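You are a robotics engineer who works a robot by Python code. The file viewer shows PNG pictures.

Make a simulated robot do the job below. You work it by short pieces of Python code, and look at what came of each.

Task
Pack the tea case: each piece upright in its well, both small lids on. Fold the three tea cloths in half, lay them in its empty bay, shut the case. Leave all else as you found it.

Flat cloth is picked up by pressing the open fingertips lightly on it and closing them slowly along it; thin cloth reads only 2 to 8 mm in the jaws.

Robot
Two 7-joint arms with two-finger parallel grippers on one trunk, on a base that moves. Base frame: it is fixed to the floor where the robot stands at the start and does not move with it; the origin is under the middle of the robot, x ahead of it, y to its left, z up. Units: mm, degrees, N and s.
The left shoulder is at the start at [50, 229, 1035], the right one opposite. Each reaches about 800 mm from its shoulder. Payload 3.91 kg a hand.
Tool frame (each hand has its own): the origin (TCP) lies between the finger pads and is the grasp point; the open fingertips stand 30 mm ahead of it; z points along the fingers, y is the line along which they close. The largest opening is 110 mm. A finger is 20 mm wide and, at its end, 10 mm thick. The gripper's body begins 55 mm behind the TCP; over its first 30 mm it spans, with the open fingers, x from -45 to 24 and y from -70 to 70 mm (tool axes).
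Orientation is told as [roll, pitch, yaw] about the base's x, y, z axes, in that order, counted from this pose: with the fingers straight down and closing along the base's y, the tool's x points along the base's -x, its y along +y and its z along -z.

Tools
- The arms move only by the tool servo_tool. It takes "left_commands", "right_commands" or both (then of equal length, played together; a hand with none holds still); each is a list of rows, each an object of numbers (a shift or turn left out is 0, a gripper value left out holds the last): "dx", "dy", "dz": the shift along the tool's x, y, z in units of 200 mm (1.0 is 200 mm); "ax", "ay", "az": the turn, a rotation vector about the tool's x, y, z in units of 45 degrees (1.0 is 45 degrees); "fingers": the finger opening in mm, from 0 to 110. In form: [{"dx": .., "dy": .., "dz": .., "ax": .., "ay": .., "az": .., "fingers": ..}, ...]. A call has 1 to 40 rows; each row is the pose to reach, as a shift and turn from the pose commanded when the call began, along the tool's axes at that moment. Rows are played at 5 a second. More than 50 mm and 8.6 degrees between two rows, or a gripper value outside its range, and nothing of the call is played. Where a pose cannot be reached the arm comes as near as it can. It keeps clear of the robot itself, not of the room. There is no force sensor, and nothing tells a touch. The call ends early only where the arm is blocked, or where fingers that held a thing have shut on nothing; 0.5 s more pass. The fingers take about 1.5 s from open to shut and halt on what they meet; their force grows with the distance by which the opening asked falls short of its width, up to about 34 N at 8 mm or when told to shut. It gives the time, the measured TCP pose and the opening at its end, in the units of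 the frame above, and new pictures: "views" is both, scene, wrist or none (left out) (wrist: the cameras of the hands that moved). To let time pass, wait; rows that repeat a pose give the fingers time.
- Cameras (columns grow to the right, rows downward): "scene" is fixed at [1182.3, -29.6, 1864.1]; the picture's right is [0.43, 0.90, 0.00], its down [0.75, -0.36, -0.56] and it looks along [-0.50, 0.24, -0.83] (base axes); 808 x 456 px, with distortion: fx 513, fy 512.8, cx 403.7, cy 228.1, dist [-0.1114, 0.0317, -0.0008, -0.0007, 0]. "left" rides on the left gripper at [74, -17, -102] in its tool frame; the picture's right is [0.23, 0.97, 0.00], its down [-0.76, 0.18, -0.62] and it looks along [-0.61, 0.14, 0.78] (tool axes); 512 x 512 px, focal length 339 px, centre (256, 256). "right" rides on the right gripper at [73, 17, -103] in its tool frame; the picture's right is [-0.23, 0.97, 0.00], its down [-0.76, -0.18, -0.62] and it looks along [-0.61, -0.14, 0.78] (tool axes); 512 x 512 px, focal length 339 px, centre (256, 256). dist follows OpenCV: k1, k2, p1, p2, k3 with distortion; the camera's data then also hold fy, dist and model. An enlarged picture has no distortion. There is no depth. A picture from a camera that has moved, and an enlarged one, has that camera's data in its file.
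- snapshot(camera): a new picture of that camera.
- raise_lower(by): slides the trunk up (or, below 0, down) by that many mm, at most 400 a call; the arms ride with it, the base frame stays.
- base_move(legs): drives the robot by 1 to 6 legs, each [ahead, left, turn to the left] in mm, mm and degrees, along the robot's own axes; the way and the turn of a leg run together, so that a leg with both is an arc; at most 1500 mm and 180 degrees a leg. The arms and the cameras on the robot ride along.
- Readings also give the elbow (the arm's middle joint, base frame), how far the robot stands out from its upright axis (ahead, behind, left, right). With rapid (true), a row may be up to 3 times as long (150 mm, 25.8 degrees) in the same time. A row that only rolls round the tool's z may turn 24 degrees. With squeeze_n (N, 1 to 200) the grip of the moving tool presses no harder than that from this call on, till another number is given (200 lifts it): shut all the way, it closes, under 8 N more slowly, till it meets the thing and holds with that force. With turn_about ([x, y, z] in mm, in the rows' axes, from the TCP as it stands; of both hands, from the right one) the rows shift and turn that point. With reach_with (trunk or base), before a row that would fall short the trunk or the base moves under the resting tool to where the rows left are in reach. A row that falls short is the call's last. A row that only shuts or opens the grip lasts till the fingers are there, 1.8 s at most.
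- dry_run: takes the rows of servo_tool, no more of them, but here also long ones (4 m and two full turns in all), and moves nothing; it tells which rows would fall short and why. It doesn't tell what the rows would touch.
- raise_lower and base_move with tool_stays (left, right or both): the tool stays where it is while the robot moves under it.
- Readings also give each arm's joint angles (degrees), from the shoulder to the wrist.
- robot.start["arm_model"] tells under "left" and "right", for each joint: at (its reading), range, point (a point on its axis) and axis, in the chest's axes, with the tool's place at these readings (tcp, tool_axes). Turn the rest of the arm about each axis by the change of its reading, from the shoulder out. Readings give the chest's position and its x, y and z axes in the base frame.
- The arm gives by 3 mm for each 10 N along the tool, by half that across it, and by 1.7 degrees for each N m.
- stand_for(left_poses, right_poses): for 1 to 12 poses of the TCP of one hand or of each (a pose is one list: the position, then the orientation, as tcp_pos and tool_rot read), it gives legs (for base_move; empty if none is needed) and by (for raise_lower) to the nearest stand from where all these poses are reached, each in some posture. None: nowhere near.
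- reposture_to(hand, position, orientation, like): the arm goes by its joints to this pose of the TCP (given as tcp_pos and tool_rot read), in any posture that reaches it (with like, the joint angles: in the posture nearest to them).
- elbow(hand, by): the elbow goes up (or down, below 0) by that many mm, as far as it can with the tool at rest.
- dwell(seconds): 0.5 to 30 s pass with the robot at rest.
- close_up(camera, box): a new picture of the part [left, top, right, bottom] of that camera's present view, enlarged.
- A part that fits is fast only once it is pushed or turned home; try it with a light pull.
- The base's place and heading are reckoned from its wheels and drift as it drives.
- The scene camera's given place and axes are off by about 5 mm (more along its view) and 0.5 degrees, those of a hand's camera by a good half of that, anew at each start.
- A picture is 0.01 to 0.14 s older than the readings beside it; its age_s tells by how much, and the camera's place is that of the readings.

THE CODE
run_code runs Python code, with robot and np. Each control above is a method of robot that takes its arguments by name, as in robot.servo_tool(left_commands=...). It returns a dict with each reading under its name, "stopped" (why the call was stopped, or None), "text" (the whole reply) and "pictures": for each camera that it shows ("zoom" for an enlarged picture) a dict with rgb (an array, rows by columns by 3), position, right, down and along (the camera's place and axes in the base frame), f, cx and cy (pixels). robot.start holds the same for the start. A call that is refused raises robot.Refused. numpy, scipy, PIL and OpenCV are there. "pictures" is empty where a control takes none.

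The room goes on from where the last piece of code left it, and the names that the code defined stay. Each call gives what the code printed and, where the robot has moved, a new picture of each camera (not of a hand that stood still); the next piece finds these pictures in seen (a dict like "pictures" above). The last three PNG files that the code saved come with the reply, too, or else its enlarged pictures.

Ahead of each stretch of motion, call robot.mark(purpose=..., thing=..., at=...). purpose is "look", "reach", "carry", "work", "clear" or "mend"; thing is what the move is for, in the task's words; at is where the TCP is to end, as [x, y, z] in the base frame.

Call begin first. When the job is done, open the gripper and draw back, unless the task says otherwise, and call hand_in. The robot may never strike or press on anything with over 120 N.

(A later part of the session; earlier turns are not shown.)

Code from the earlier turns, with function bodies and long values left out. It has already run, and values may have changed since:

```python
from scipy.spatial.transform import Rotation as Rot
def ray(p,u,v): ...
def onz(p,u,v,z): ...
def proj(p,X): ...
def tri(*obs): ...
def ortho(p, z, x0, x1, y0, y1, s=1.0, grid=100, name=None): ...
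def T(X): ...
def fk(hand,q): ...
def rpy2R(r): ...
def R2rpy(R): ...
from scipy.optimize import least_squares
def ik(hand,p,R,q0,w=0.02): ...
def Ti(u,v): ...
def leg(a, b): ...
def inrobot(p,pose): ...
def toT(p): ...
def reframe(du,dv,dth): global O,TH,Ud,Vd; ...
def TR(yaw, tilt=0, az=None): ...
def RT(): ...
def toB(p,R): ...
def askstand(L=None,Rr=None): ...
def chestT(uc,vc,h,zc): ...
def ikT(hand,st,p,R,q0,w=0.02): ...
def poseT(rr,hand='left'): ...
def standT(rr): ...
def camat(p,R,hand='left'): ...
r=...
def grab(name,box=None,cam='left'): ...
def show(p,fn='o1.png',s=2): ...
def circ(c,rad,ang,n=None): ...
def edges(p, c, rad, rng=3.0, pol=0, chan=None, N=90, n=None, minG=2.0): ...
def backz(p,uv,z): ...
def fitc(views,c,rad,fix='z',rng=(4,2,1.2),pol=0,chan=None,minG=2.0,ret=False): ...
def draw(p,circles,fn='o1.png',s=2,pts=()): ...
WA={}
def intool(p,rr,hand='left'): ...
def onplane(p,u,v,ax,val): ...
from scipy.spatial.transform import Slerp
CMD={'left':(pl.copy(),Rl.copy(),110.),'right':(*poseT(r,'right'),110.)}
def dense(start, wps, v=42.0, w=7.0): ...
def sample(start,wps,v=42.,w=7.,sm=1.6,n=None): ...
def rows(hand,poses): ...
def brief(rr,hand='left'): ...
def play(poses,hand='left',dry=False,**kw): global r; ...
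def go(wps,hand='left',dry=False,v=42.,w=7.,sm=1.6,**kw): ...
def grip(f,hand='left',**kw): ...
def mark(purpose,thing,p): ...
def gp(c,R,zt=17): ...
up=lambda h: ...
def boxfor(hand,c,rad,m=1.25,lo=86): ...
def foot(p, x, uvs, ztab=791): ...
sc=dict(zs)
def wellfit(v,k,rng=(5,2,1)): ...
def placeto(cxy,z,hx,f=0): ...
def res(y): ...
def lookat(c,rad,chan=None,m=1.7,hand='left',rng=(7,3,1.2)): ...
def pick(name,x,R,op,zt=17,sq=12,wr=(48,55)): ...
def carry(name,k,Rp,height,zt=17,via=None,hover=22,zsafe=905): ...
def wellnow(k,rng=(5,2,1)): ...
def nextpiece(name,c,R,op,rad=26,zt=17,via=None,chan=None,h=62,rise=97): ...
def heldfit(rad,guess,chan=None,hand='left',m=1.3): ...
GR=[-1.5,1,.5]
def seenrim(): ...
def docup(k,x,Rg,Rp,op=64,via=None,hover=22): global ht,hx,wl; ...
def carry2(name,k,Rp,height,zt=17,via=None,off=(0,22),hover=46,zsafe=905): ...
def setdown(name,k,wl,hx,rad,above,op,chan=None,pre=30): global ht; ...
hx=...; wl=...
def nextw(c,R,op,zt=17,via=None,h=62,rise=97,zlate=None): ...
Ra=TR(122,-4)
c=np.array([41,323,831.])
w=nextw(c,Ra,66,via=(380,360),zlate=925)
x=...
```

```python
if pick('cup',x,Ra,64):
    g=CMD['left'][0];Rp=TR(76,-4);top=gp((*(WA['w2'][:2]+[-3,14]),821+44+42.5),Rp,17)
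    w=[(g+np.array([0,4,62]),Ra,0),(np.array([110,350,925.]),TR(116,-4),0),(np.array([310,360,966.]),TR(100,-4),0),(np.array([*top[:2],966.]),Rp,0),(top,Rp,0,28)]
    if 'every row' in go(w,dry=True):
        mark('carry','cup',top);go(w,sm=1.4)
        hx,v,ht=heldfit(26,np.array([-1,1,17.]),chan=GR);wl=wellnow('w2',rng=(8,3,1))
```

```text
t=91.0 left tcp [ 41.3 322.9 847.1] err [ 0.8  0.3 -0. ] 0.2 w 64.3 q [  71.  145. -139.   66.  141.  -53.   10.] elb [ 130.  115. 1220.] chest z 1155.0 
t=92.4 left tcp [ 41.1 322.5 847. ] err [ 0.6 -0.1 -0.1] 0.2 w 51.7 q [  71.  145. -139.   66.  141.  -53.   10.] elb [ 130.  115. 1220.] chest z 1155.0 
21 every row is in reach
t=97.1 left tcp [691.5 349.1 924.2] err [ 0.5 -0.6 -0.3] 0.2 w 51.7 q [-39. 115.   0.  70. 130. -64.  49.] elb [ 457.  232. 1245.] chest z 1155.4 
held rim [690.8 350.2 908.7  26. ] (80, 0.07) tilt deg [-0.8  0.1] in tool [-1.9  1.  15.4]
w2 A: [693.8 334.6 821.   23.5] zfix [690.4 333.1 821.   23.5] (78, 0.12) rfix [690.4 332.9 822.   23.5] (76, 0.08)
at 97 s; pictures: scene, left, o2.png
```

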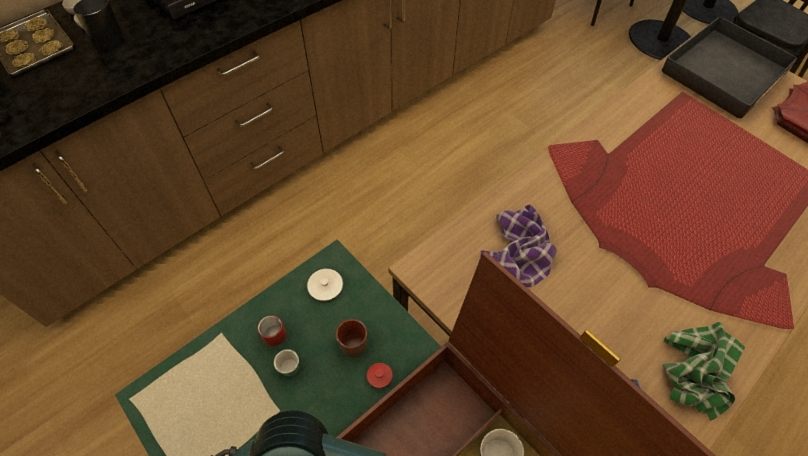

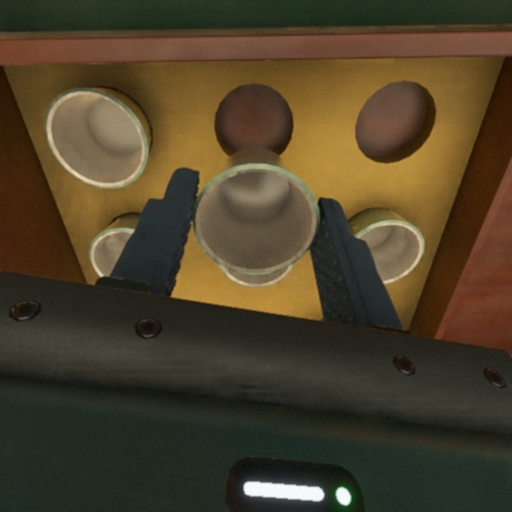

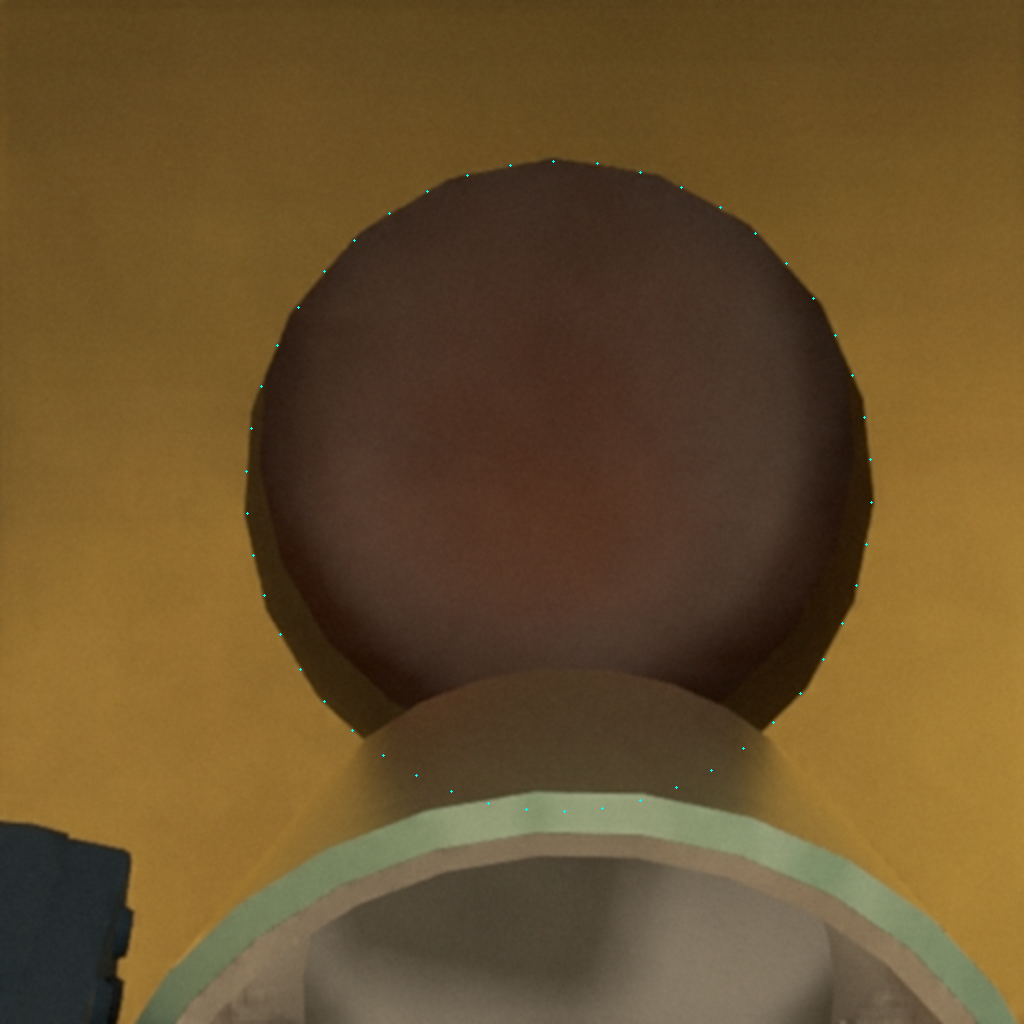

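```python
if setdown('cup','w2',wl,hx,26,26,60,GR):
    Rd=TR(106,-4);c=np.array([199,319,830.5]);w=nextw(c,Rd,66,via=(400,345),zlate=935)
    if 'every row' in go(w,dry=True):
        mark('reach','cup',w[-1][0]);go(w,sm=1.4);x,v=lookat(c,26)
```

```text
t=98.4 left tcp [691.3 332.1 864.2] err [ 0.6 -0.4  0.5] 0.3 w 51.7 q [-50. 114.   5.  72. 130. -56.  51.] elb [ 471.  234. 1222.] chest z 1155.5 
held rim [690.4 333.  849.2  26. ] (69, 0.07) tilt deg [-0.6 -0.2] in tool [-1.7  1.1 15. ]
t=99.0 left tcp [691.2 332.2 863.8] err [ 0.5 -0.2  0.1] 0.3 w 59.6 q [-50. 114.   5.  72. 130. -56.  51.] elb [ 471.  234. 1222.] chest z 1155.4 
held rim [690.3 333.  849.3  26. ] (81, 0.06) tilt deg [-0.7 -0.1] in tool [-1.5  1.1 14.4]
moved at release [-0.1  0.   0.1]
17 every row is in reach
t=102.7 left tcp [202.1 309.  909.2] err [ 0.1  0.4 -0.3] 0.2 w 65.7 q [  46.  146. -118.  100.  137.  -44.   22.] elb [ 184.  119. 1320.] chest z 1155.4 
seen [196.8 318.5 832.2  26. ] (90, 0.06)
at 103 s; pictures: scene, left, o2.png, o1.png
```

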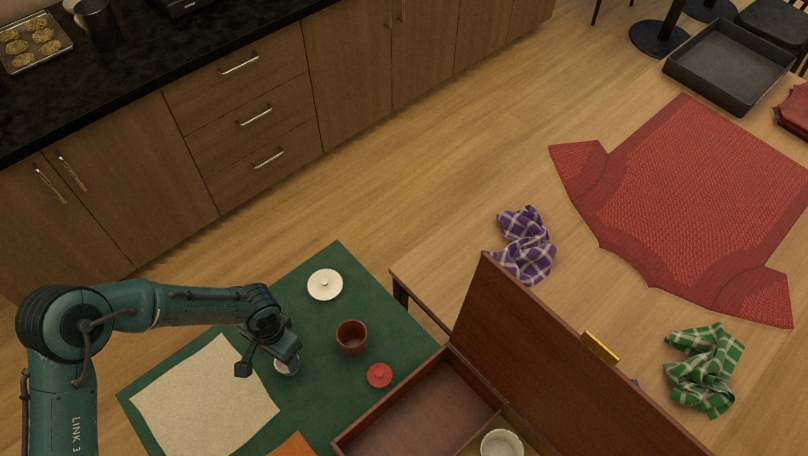

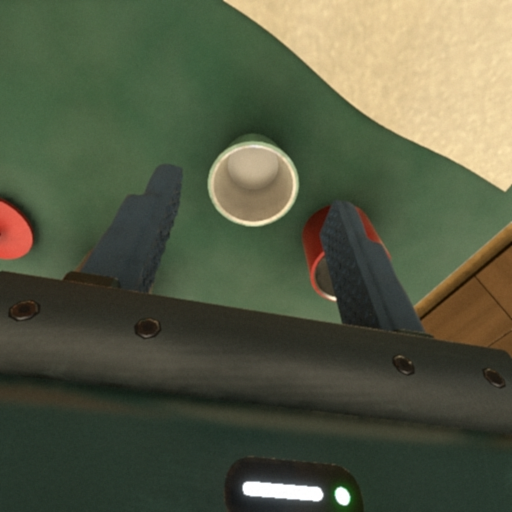

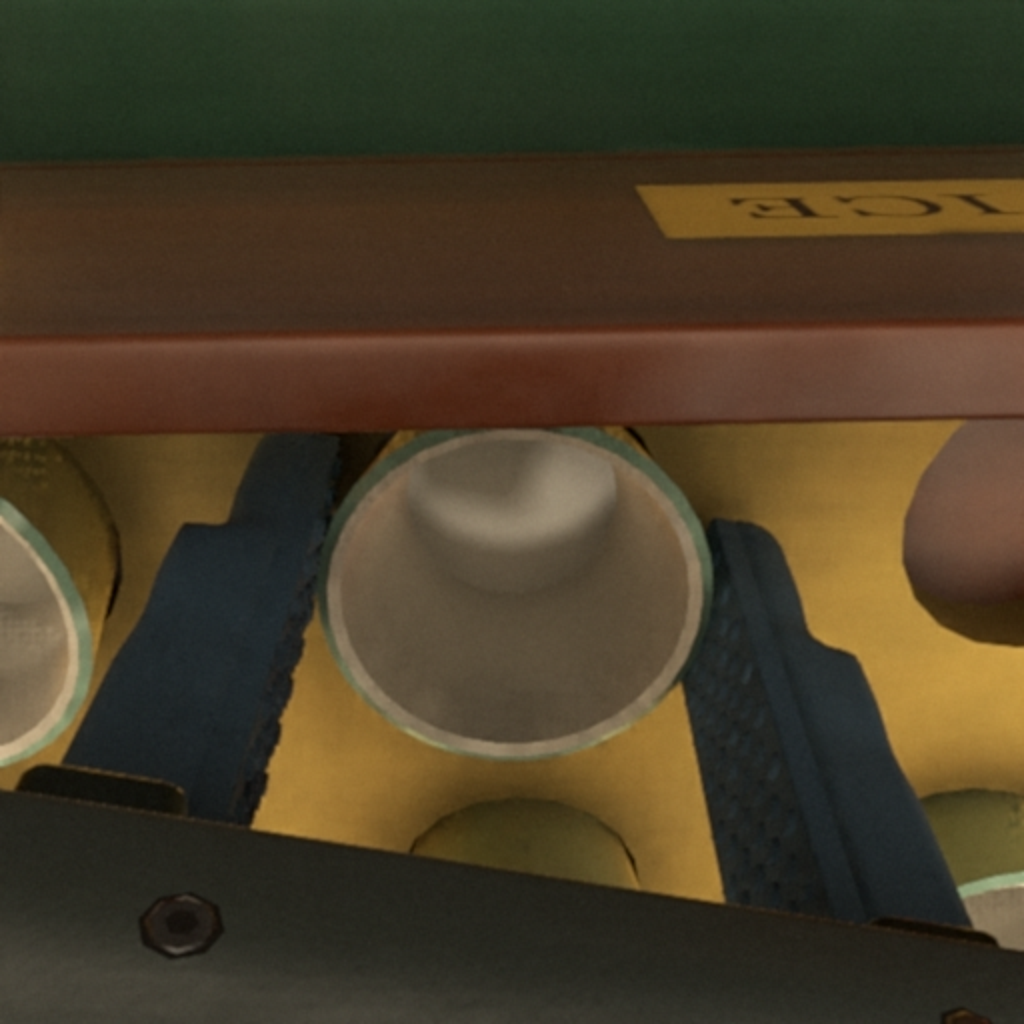

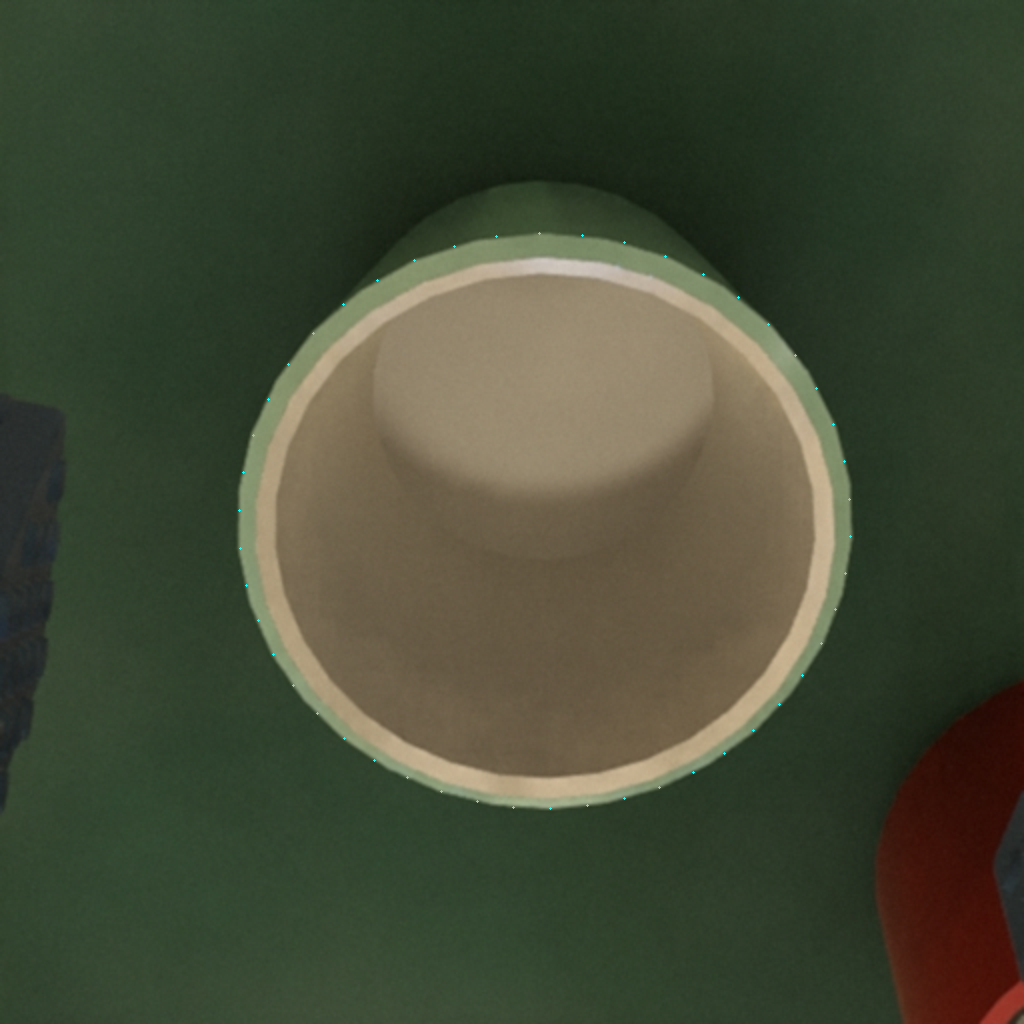

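```python
if pick('cup',x,Rd,64):
    g=CMD['left'][0];Rp=TR(78,-4);top=gp((*(WA['w1'][:2]+[0,12]),821+44+42.5),Rp,17)
    w=[(g+np.array([0,4,62]),Rd,0),(np.array([300,350,962.]),TR(99,-4),0),(np.array([*top[:2],964.]),Rp,0),(top,Rp,0,28)]
    if 'every row' in go(w,dry=True):
        mark('carry','cup',top);go(w,sm=1.4)
        hx,v,ht=heldfit(26,np.array([-1,1,16.]),chan=GR);wl=wellnow('w1',rng=(8,3,1))
        if np.linalg.norm(ht-[-1,1,16])<2.5 and np.linalg.norm(wl[:3]-WA['w1'][:3])<7:
            setdown('cup','w1',wl,hx,26,26.3,60,GR)
zl=robot.close_up(camera='scene',box=[295,255,355,315])['pictures']['zoom'];show(zl,'o1.png',1.5)
```

```text
t=103.9 left tcp [197.9 319.9 849.3] err [0.6 0.  0.1] 0.1 w 65.7 q [  54.  138. -126.   94.  135.  -39.   22.] elb [ 181.  148. 1277.] chest z 1155.5 
t=105.5 left tcp [197.8 319.8 849.2] err [ 0.5 -0.   0. ] 0.1 w 51.7 q [  54.  138. -126.   94.  135.  -39.   22.] elb [ 181.  149. 1277.] chest z 1155.4 
15 every row is in reach
t=109.0 left tcp [610.2 347.2 923.7] err [ 0.2  0.1 -0.8] 0.4 w 51.7 q [ -3. 112. -33.  85. 123. -61.  52.] elb [ 381.  237. 1260.] chest z 1155.7 
held rim [609.2 347.3 906.9  26. ] (80, 0.05) tilt deg [-0.5 -0. ] in tool [-1.   1.  16.8]
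w1 A: [609.7 334.  821.   23.5] zfix [609.4 331.5 821.   23.5] (75, 0.07) rfix [609.4 331.4 821.4  23.5] (75, 0.08)
t=110.2 left tcp [610.6 330.9 865.5] err [ 0.4 -0.4  0.2] 0.2 w 51.7 q [-10. 107. -30.  86. 118. -55.  56.] elb [ 388.  246. 1229.] chest z 1154.8 
held rim [609.7 330.8 848.6  26. ] (74, 0.08) tilt deg [-1.  -0.1] in tool [-0.9  0.8 16.9]
t=110.8 left tcp [610.6 331.1 865.7] err [ 0.5 -0.2  0.4] 0.2 w 59.6 q [-10. 106. -30.  86. 118. -55.  56.] elb [ 388.  246. 1229.] chest z 1154.8 
held rim [609.7 330.7 847.8  26. ] (82, 0.05) tilt deg [-0.7 -0.2] in tool [-0.6  0.8 17.9]
moved at release [-0.  -0.1 -0.8]
at 111 s; pictures: scene, left, o2.png, o1.png
```

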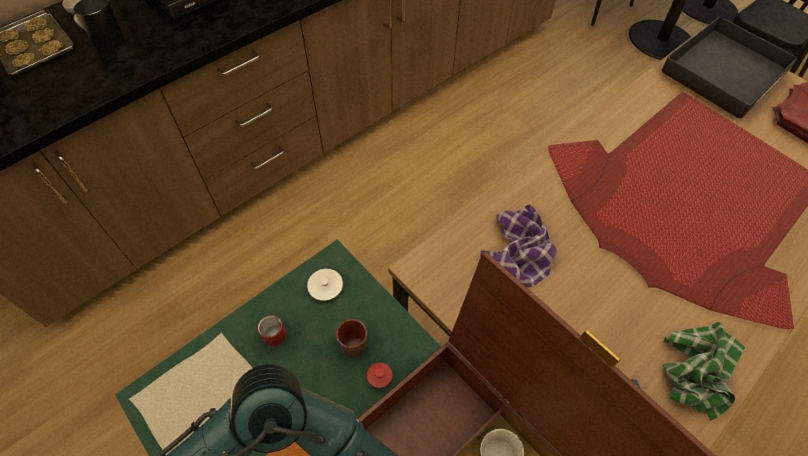

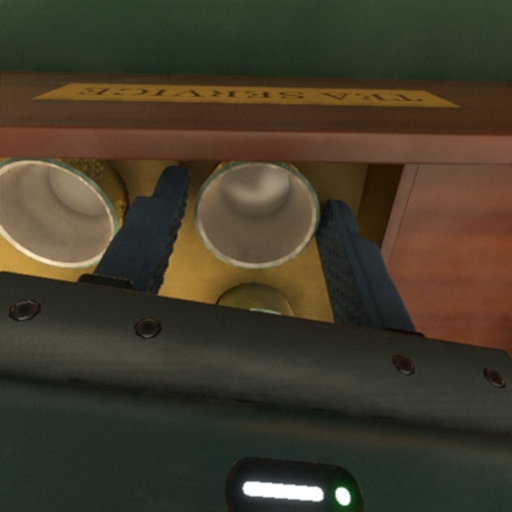

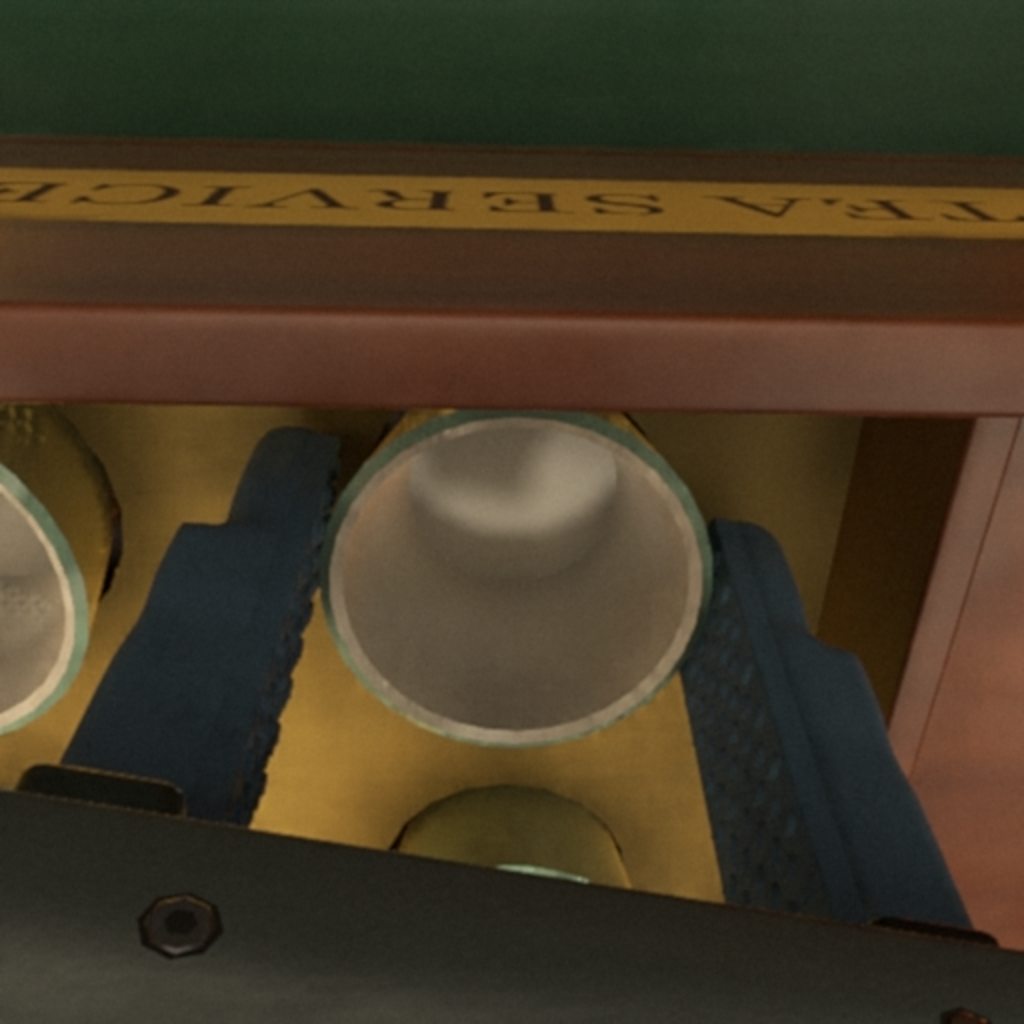

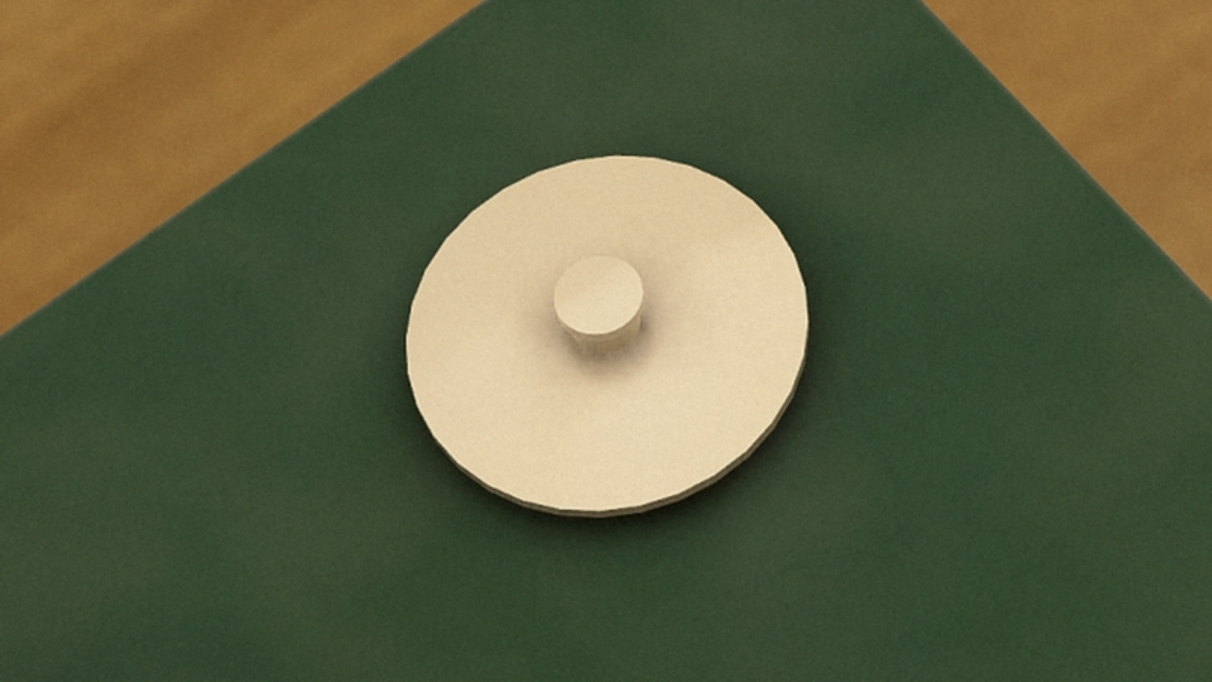

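```python
Rw=TR(116,15);c=np.array([90,496,816.]);w=nextw(c,Rw,40,zt=19,via=(350,410),h=62,zlate=925)
if 'every row' in go(w,dry=True):
    mark('reach','white lid',w[-1][0]);go(w,sm=1.4)
    VW=grab('w',boxfor('left',(90,496,802),42,1.4));show(VW)
    xd,i=fitc([VW],(90,496,800),41.5,fix='zr',pol=-1,rng=(7,3,1.2));xd,i=fitc([VW],xd[:3],41.5,fix='z',pol=-1,rng=(2,1.2));print(xd,i)
    draw(VW,[xd])
```

```text
18 every row is in reach
t=114.8 left tcp [ 97.5 481.1 896.5] err [0.1 0.3 0.1] 0.2 w 40.2 q [  69.  131. -128.   53.  134.  -46.   18.] elb [ 181.  174. 1213.] chest z 1154.5 
[ 92.3 498.5 800.   41.2] (90, 0.15)
at 115 s; pictures: scene, left, o1.png
```

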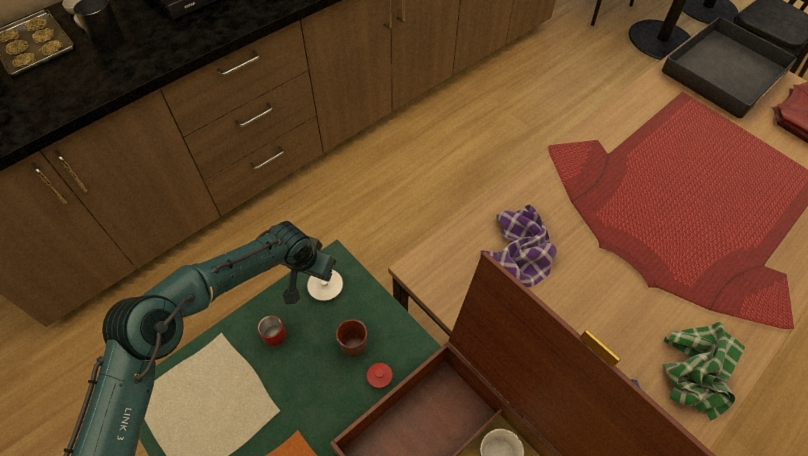

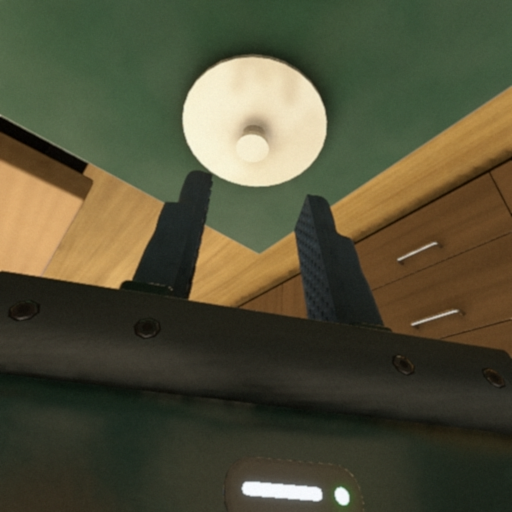

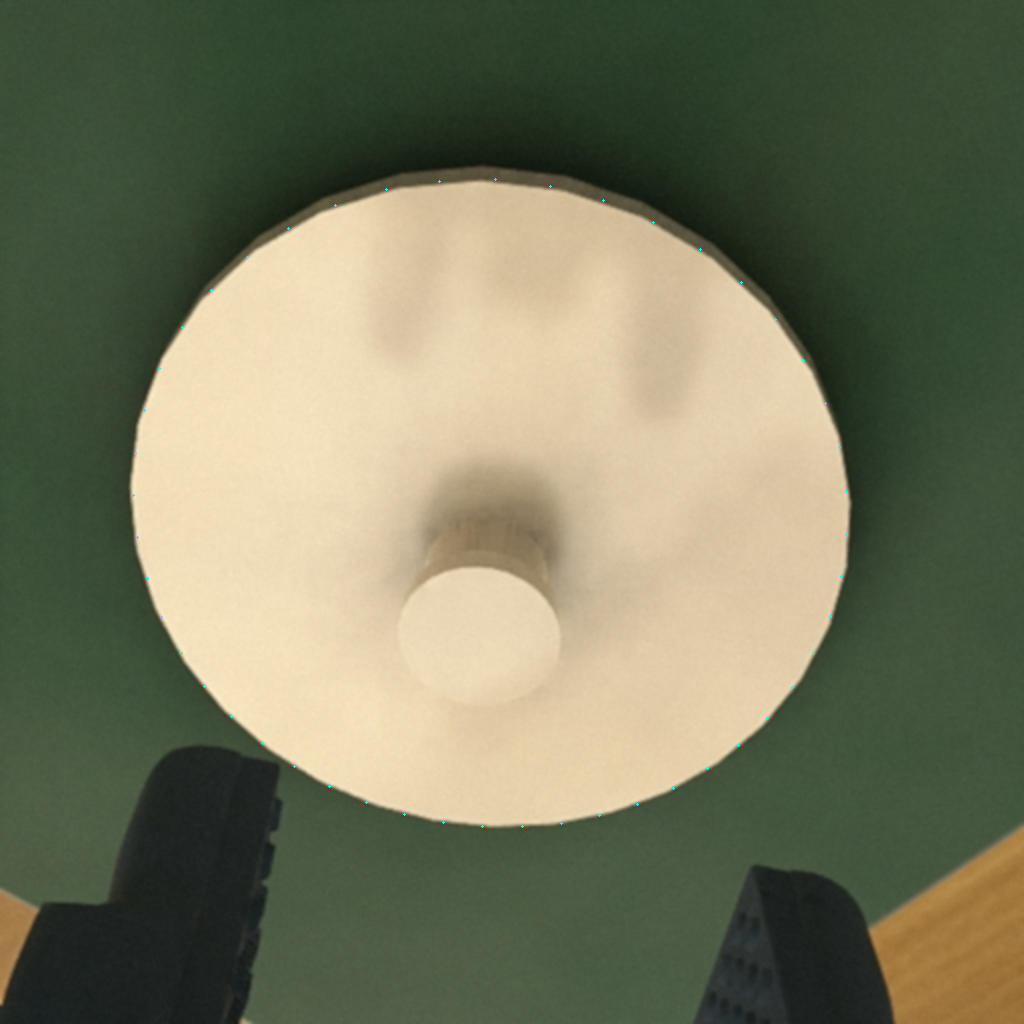

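```python
print('scene disc',fitc([inT:=dict(zl,position=sc['position'],right=sc['right'],down=sc['down'],along=sc['along'])],(86,504,803),41.4,fix='z',pol=-1,rng=(5,2,1.2)))
xd,i=fitc([VW],xd[:3],41.4,fix='r',pol=-1,rng=(2,1.2));print(xd,i)
def knob(v,xd,uvs):
    uvs=np.array(uvs,float)/2
    s=least_squares(lambda y:np.linalg.norm(backz(v,uvs,y[0])[:,:2]-xd[:2],axis=1)-y[1],[xd[2]+15,9]);print('knob z,r',s.x,s.fun);return s.x
kz=knob(VW,xd,[(398,633),(561,638),(478,566),(480,705),(420,587),(540,590),(425,685),(540,683)])
print('stem',knob(VW,xd,[(428,555),(546,560),(450,527),(525,530),(487,518)]))
print('edge bottom',least_squares(lambda y:np.linalg.norm(backz(VW,np.array([(487,166),(400,173),(570,176)])/2,y[0])[:,:2]-xd[:2],axis=1)-41.4,[795]).x)
```

```text
scene disc (array([ 84.4, 503.8, 803. ,  41.2]), (90, 0.08))
[ 92.1 498.9 799.2  41.4] (90, 0.15)
knob z,r [814.8   9.1] [-0.   0.1 -0.   0.  -0.2  0.2  0.  -0.1]
knob z,r [802.4   7.1] [-0.1  0.1 -0.1  0.1 -0.1]
stem [802.4   7.1]
edge bottom [796.1]
at 115 s; pictures: none, as the robot has not moved
```

```python
if pick('white lid',np.array([92.1,498.9,811.8]),Rw,34,zt=23,sq=20,wr=(14,20)):
    p,R=poseT(r);gs=R.T@(np.array([92.1,498.9,799.2])-p)
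    h0,v,ht=heldfit(41.4,gs);draw(v,[np.r_[h0[:3],41.4]],'o3.png')
    g=CMD['left'][0];Rp=TR(62,15);top=np.array([609,517.5,857.5+3+36])-Rp@ht+np.array([4,8,0])
    w=[(g+np.array([8,-10,70]),Rw,0),(np.array([160,480,935.]),TR(110,15),0),(np.array([370,470,958.]),TR(90,15),0),(np.array([*top[:2],958.])-[15,8,0],Rp,0),(top,Rp,0,28)]
    if 'every row' in go(w,dry=True):
        mark('carry','white lid',top);go(w,sm=1.4)
        hx,v,ht=heldfit(41.4,ht);draw(v,[np.r_[hx[:3],41.4]],'o2.png')
        VL=grab('w',[110,30,410,330]);draw(VL,[np.r_[609,517.5,857.5,41.4]])
```

```text
t=116.0 left tcp [ 96.  493.5 839.9] err [ 0.6 -0.4  5.9] 0.2 w 34.2 q [  90.  128. -132.   41.  119.  -50.   19.] elb [ 182.  182. 1143.] chest z 1155.9 
t=117.6 left tcp [ 96.4 493.9 840. ] err [ 0.9 -0.   6. ] 0.5 w 14.6 q [  90.  128. -132.   41.  119.  -49.   19.] elb [ 182.  182. 1143.] chest z 1155.6 
held rim [ 92.3 501.1 802.5  41.4] (71, 0.11) tilt deg [-0.5 -0.6] in tool [ 2.   0.6 38.3]
17 every row is in reach
t=121.4 left tcp [609.9 517.5 934.3] err [ 0.1 -0.7  0.3] 0.3 w 14.4 q [ 44.  88. -50.  50.  88. -70.  19.] elb [ 384.  255. 1146.] chest z 1155.3 
held rim [611.9 523.1 897.3  41.4] (68, 0.14) tilt deg [ 0.2 -0. ] in tool [ 3.8  1.1 37.3]
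at 121 s; pictures: scene, left, o3.png, o2.png, o1.png
```

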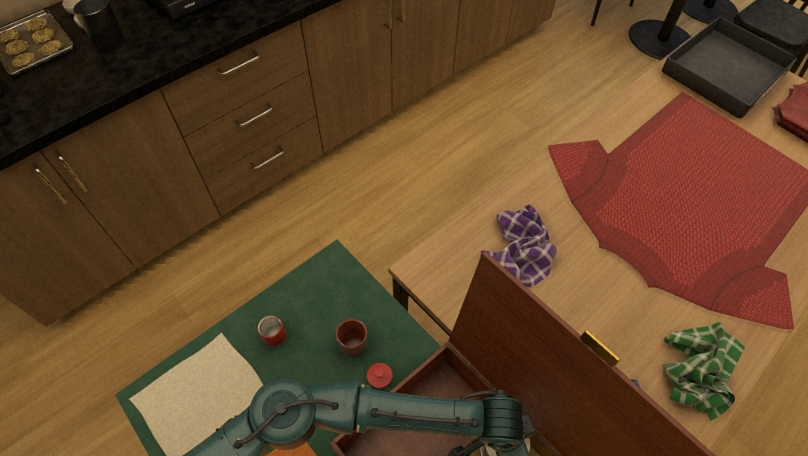

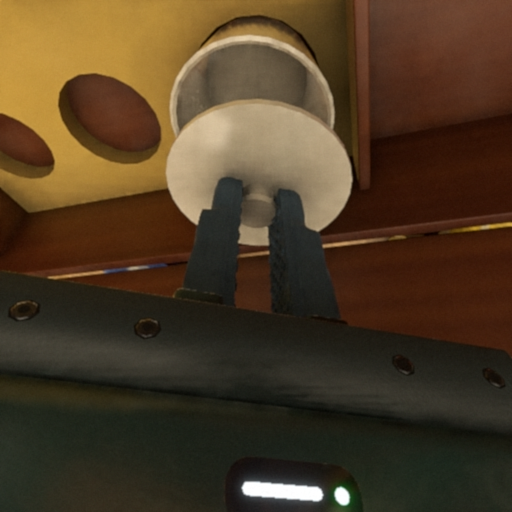

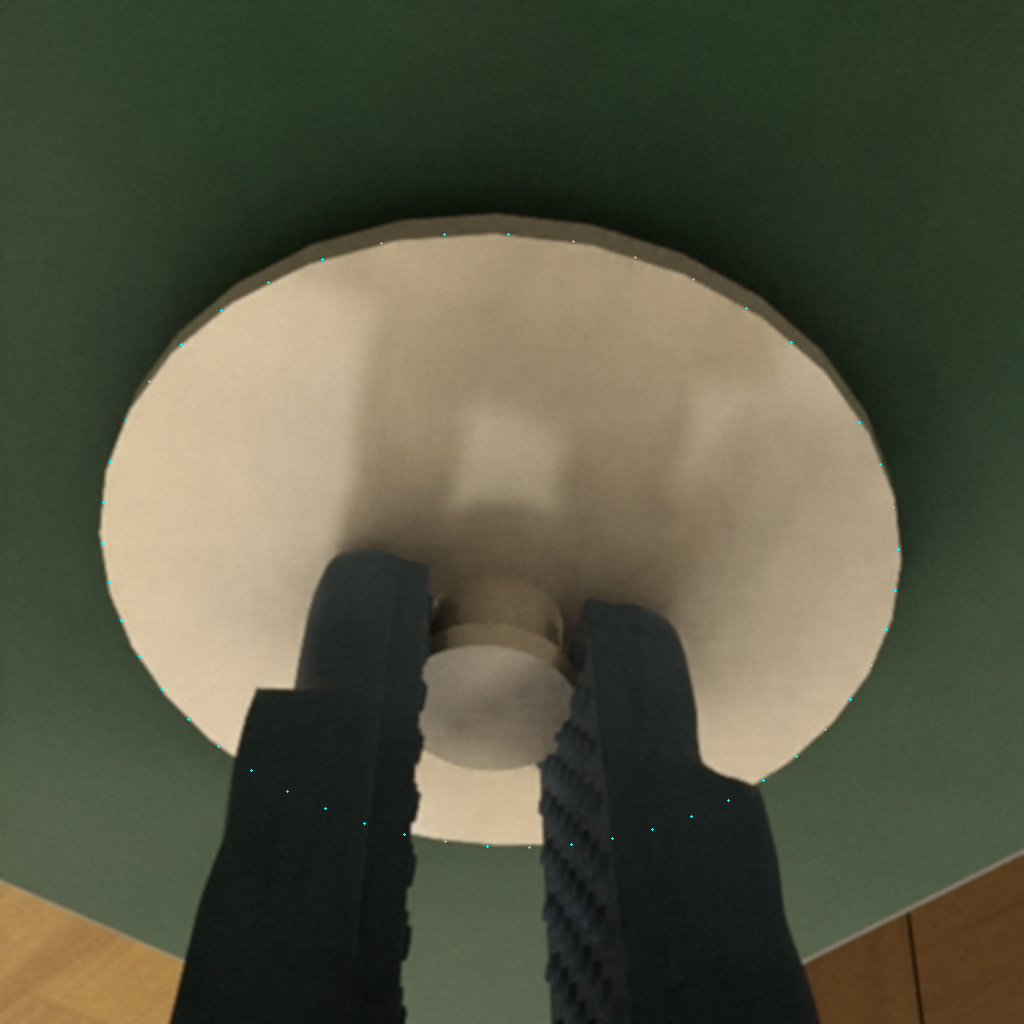

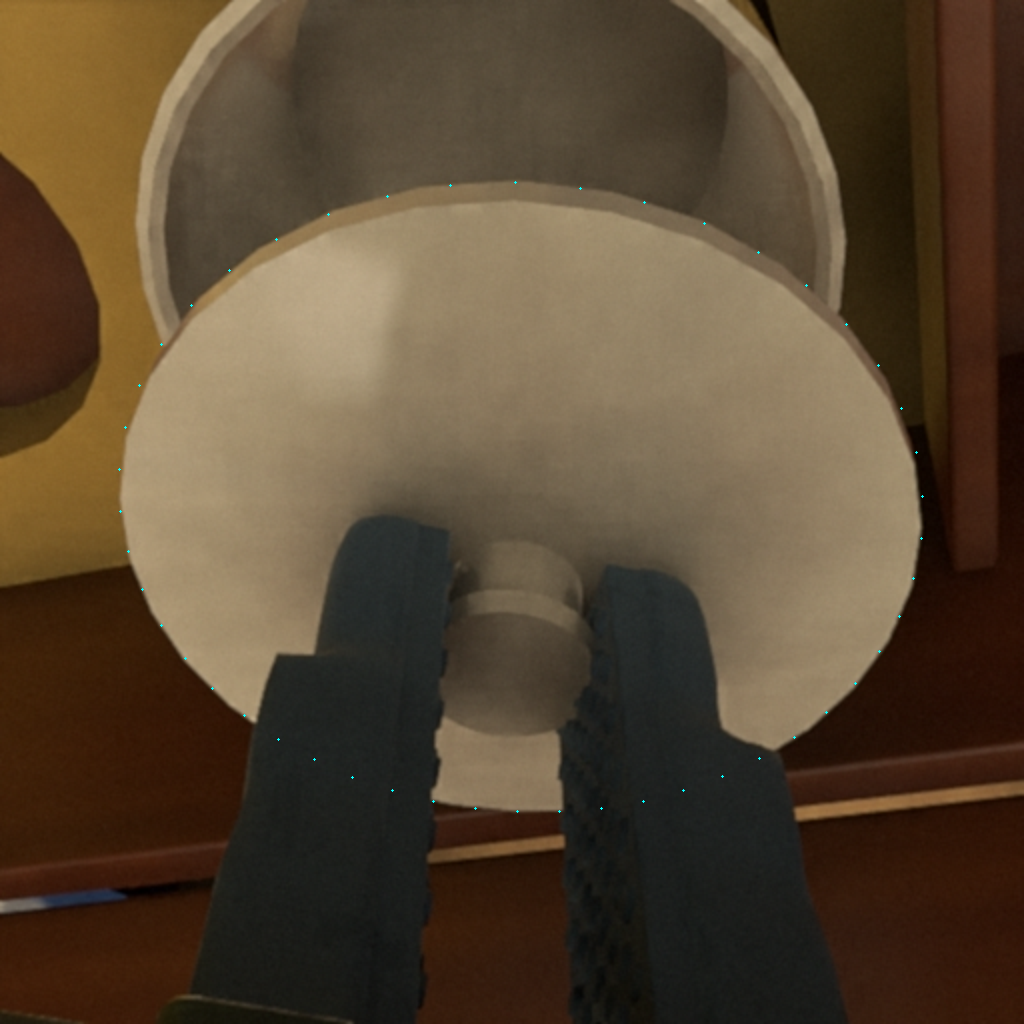

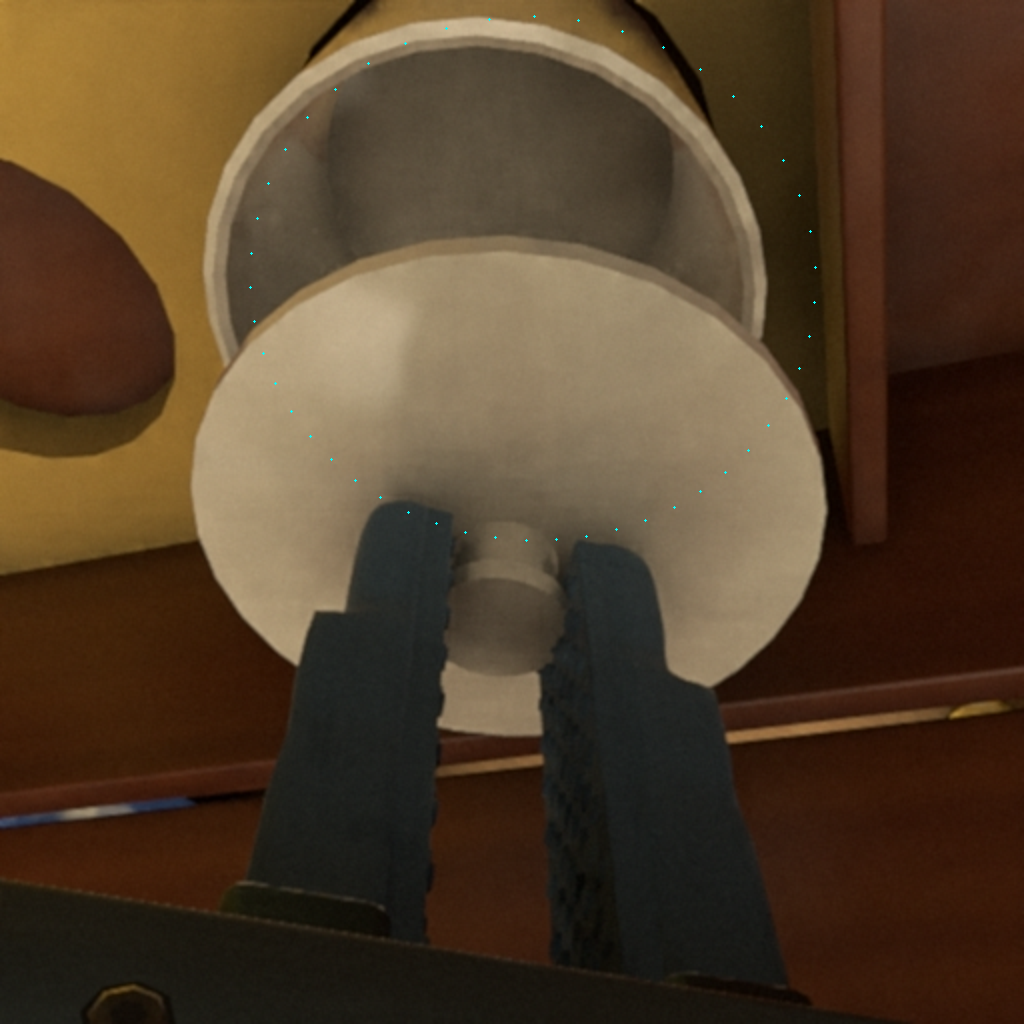

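```python
xb,i=fitc([VL],(616,514,857.5),41.4,fix='zr',pol=-1,chan=[0,0,1],rng=(5,2.5,1.2));xb,i=fitc([VL],xb[:3],41.4,fix='r',pol=-1,chan=[0,0,1],rng=(1.5,1));print(xb,i)
p,R=poseT(r);xl=np.r_[p+R@np.array([2.0,0.6,38.3]),41.4];print(xl)
xl2,i=fitc([VL],xl[:3],41.4,fix='r',pol=-1,chan=[0,0,1],rng=(.9,.8));print(xl2,i,R.T@(xl2[:3]-p))
xw,i=fitc([grab('w',[110,0,410,300])],(616,514,821),36.3,fix='r',pol=1,chan=[.5,1,-1.5],rng=(3,1.5));print('well',xw,i)
xP,i=fitc([grab('w',[0,20,200,220])],(712,514,821),31.3,fix='r',pol=1,chan=[.5,1,-1.5],rng=(4,1.5));print('well P',xP,i)
draw(VL,[xb,xl2])
```

```text
[615.7 516.  857.3  41.4] (55, 0.08)
[613.2 524.6 896.8  41.4]
[612.4 524.7 896.8  41.4] (66, 0.18) [ 2.3  1.3 38.2]
well [615.1 514.6 823.9  36.3] (40, 0.18)
well P [710.7 514.  822.8  31.3] (90, 0.09)
at 121 s; pictures: o1.png
```

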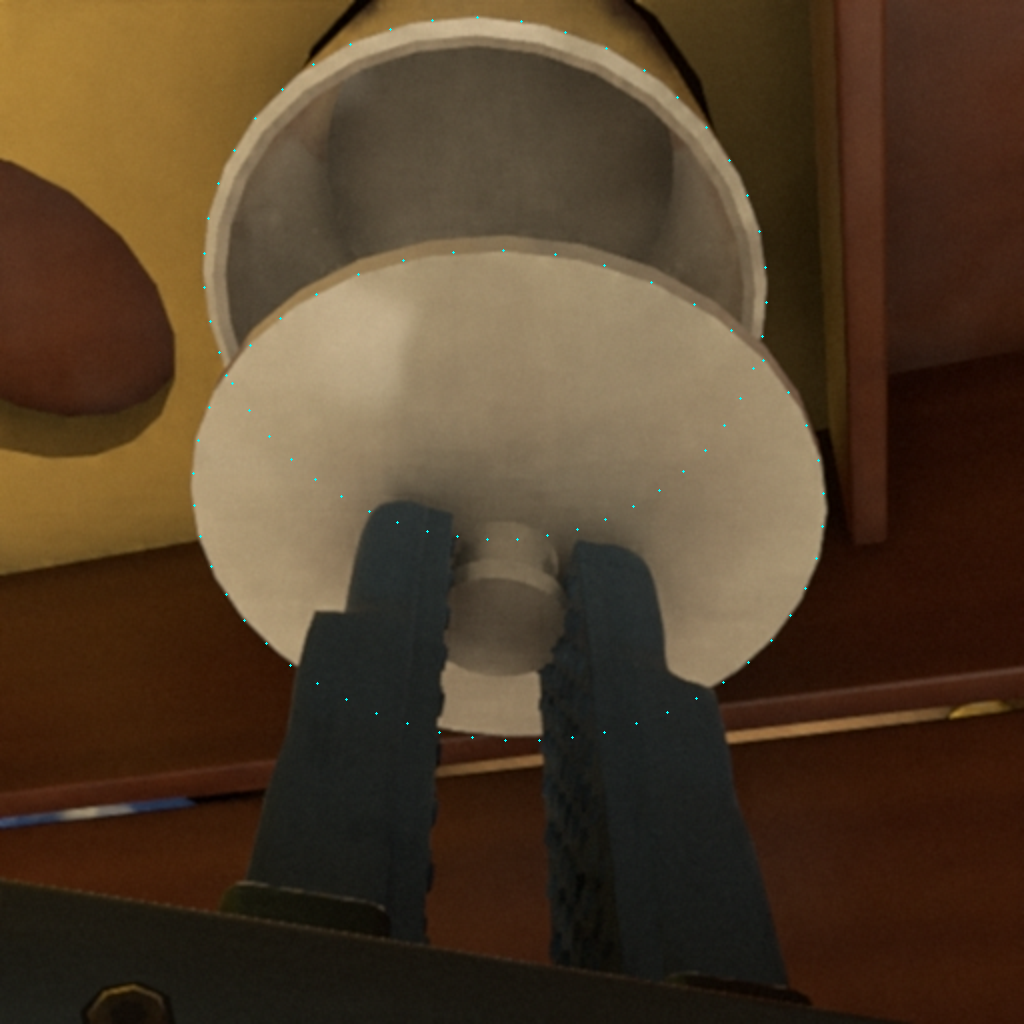

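```python
tg=placeto(xb[:2],xb[2]+15,xl2+[0,-0.3,0,0]);mark('carry','white lid',tg)
go([(tg,Rp,0,18)],sm=1.2)
VL=grab('w',[110,30,410,330])
p,R=poseT(r);xl=np.r_[p+R@np.array([2.4,1.3,38.2]),41.4]
xb2,i=fitc([VL],xb[:3],41.4,fix='r',pol=-1,chan=[0,0,1],rng=(2.5,1.2,1));print(xb2,i,xl)
xb3,i=fitc([VL],xb[:3],41.4,fix='zr',pol=-1,chan=[0,0,1],rng=(2.5,1.2,1));print(xb3,i)
xP2,i=fitc([grab('w',[0,40,200,240])],xP[:3],31.3,fix='r',pol=1,chan=[.5,1,-1.5],rng=(4,1.5));print('well P',xP2,i)
draw(VL,[xb3,xl])
```

```text
t=122.3 left tcp [613.5 509.3 909.3] err [ 0.3 -0.4 -0.3] 0.3 w 14.4 q [ 41.  88. -53.  52.  91. -66.  22.] elb [ 383.  255. 1144.] chest z 1155.3 
[615.7 515.2 858.8  41.4] (45, 0.09) [615.9 516.4 871.8  41.4]
[615.9 515.8 857.3  41.4] (43, 0.09)
well P [711.  513.7 822.7  31.3] (90, 0.12)
at 122 s; pictures: scene, left, o1.png
```

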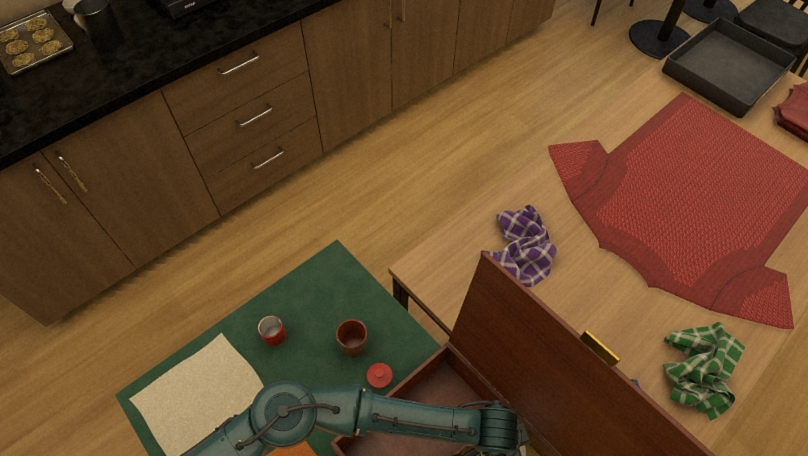

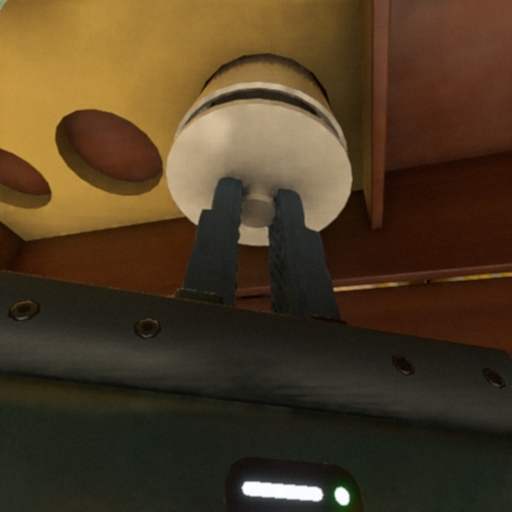

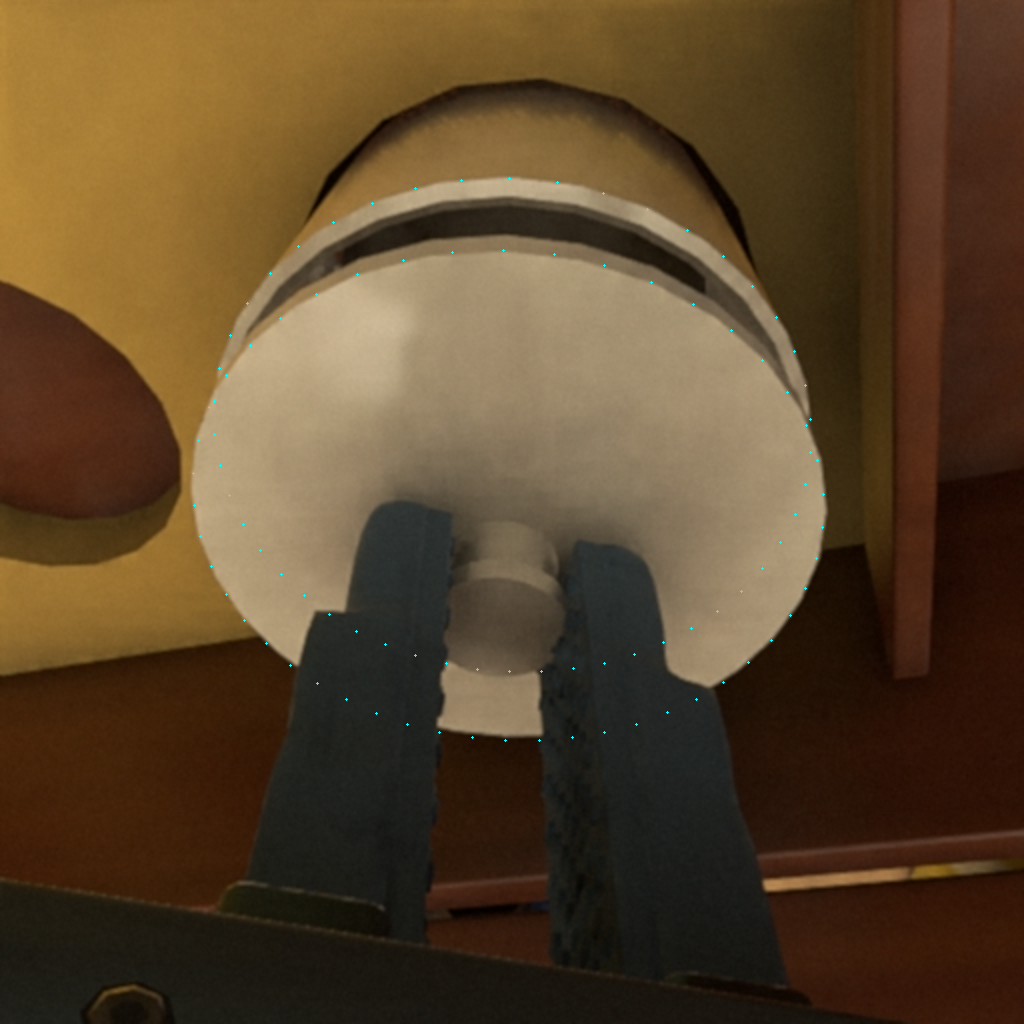

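```python
tg=CMD['left'][0]+np.array([-0.2,-0.7,-13.]);mark('work','white lid',tg)
go([(tg,Rp,0,8)],sm=1.0)
VL=grab('w',[140,50,380,290])
p,R=poseT(r);xl=np.r_[p+R@np.array([2.4,1.3,38.2]),41.4];print(xl)
draw(VL,[xl])
```

```text
t=123.3 left tcp [613.5 508.9 898.3] err [ 0.6 -0.2  1.7] 0.4 w 14.4 q [ 39.  88. -54.  52.  92. -64.  23.] elb [ 383.  255. 1142.] chest z 1155.4 
[616.  516.4 860.8  41.4]
at 123 s; pictures: scene, left, o1.png
```

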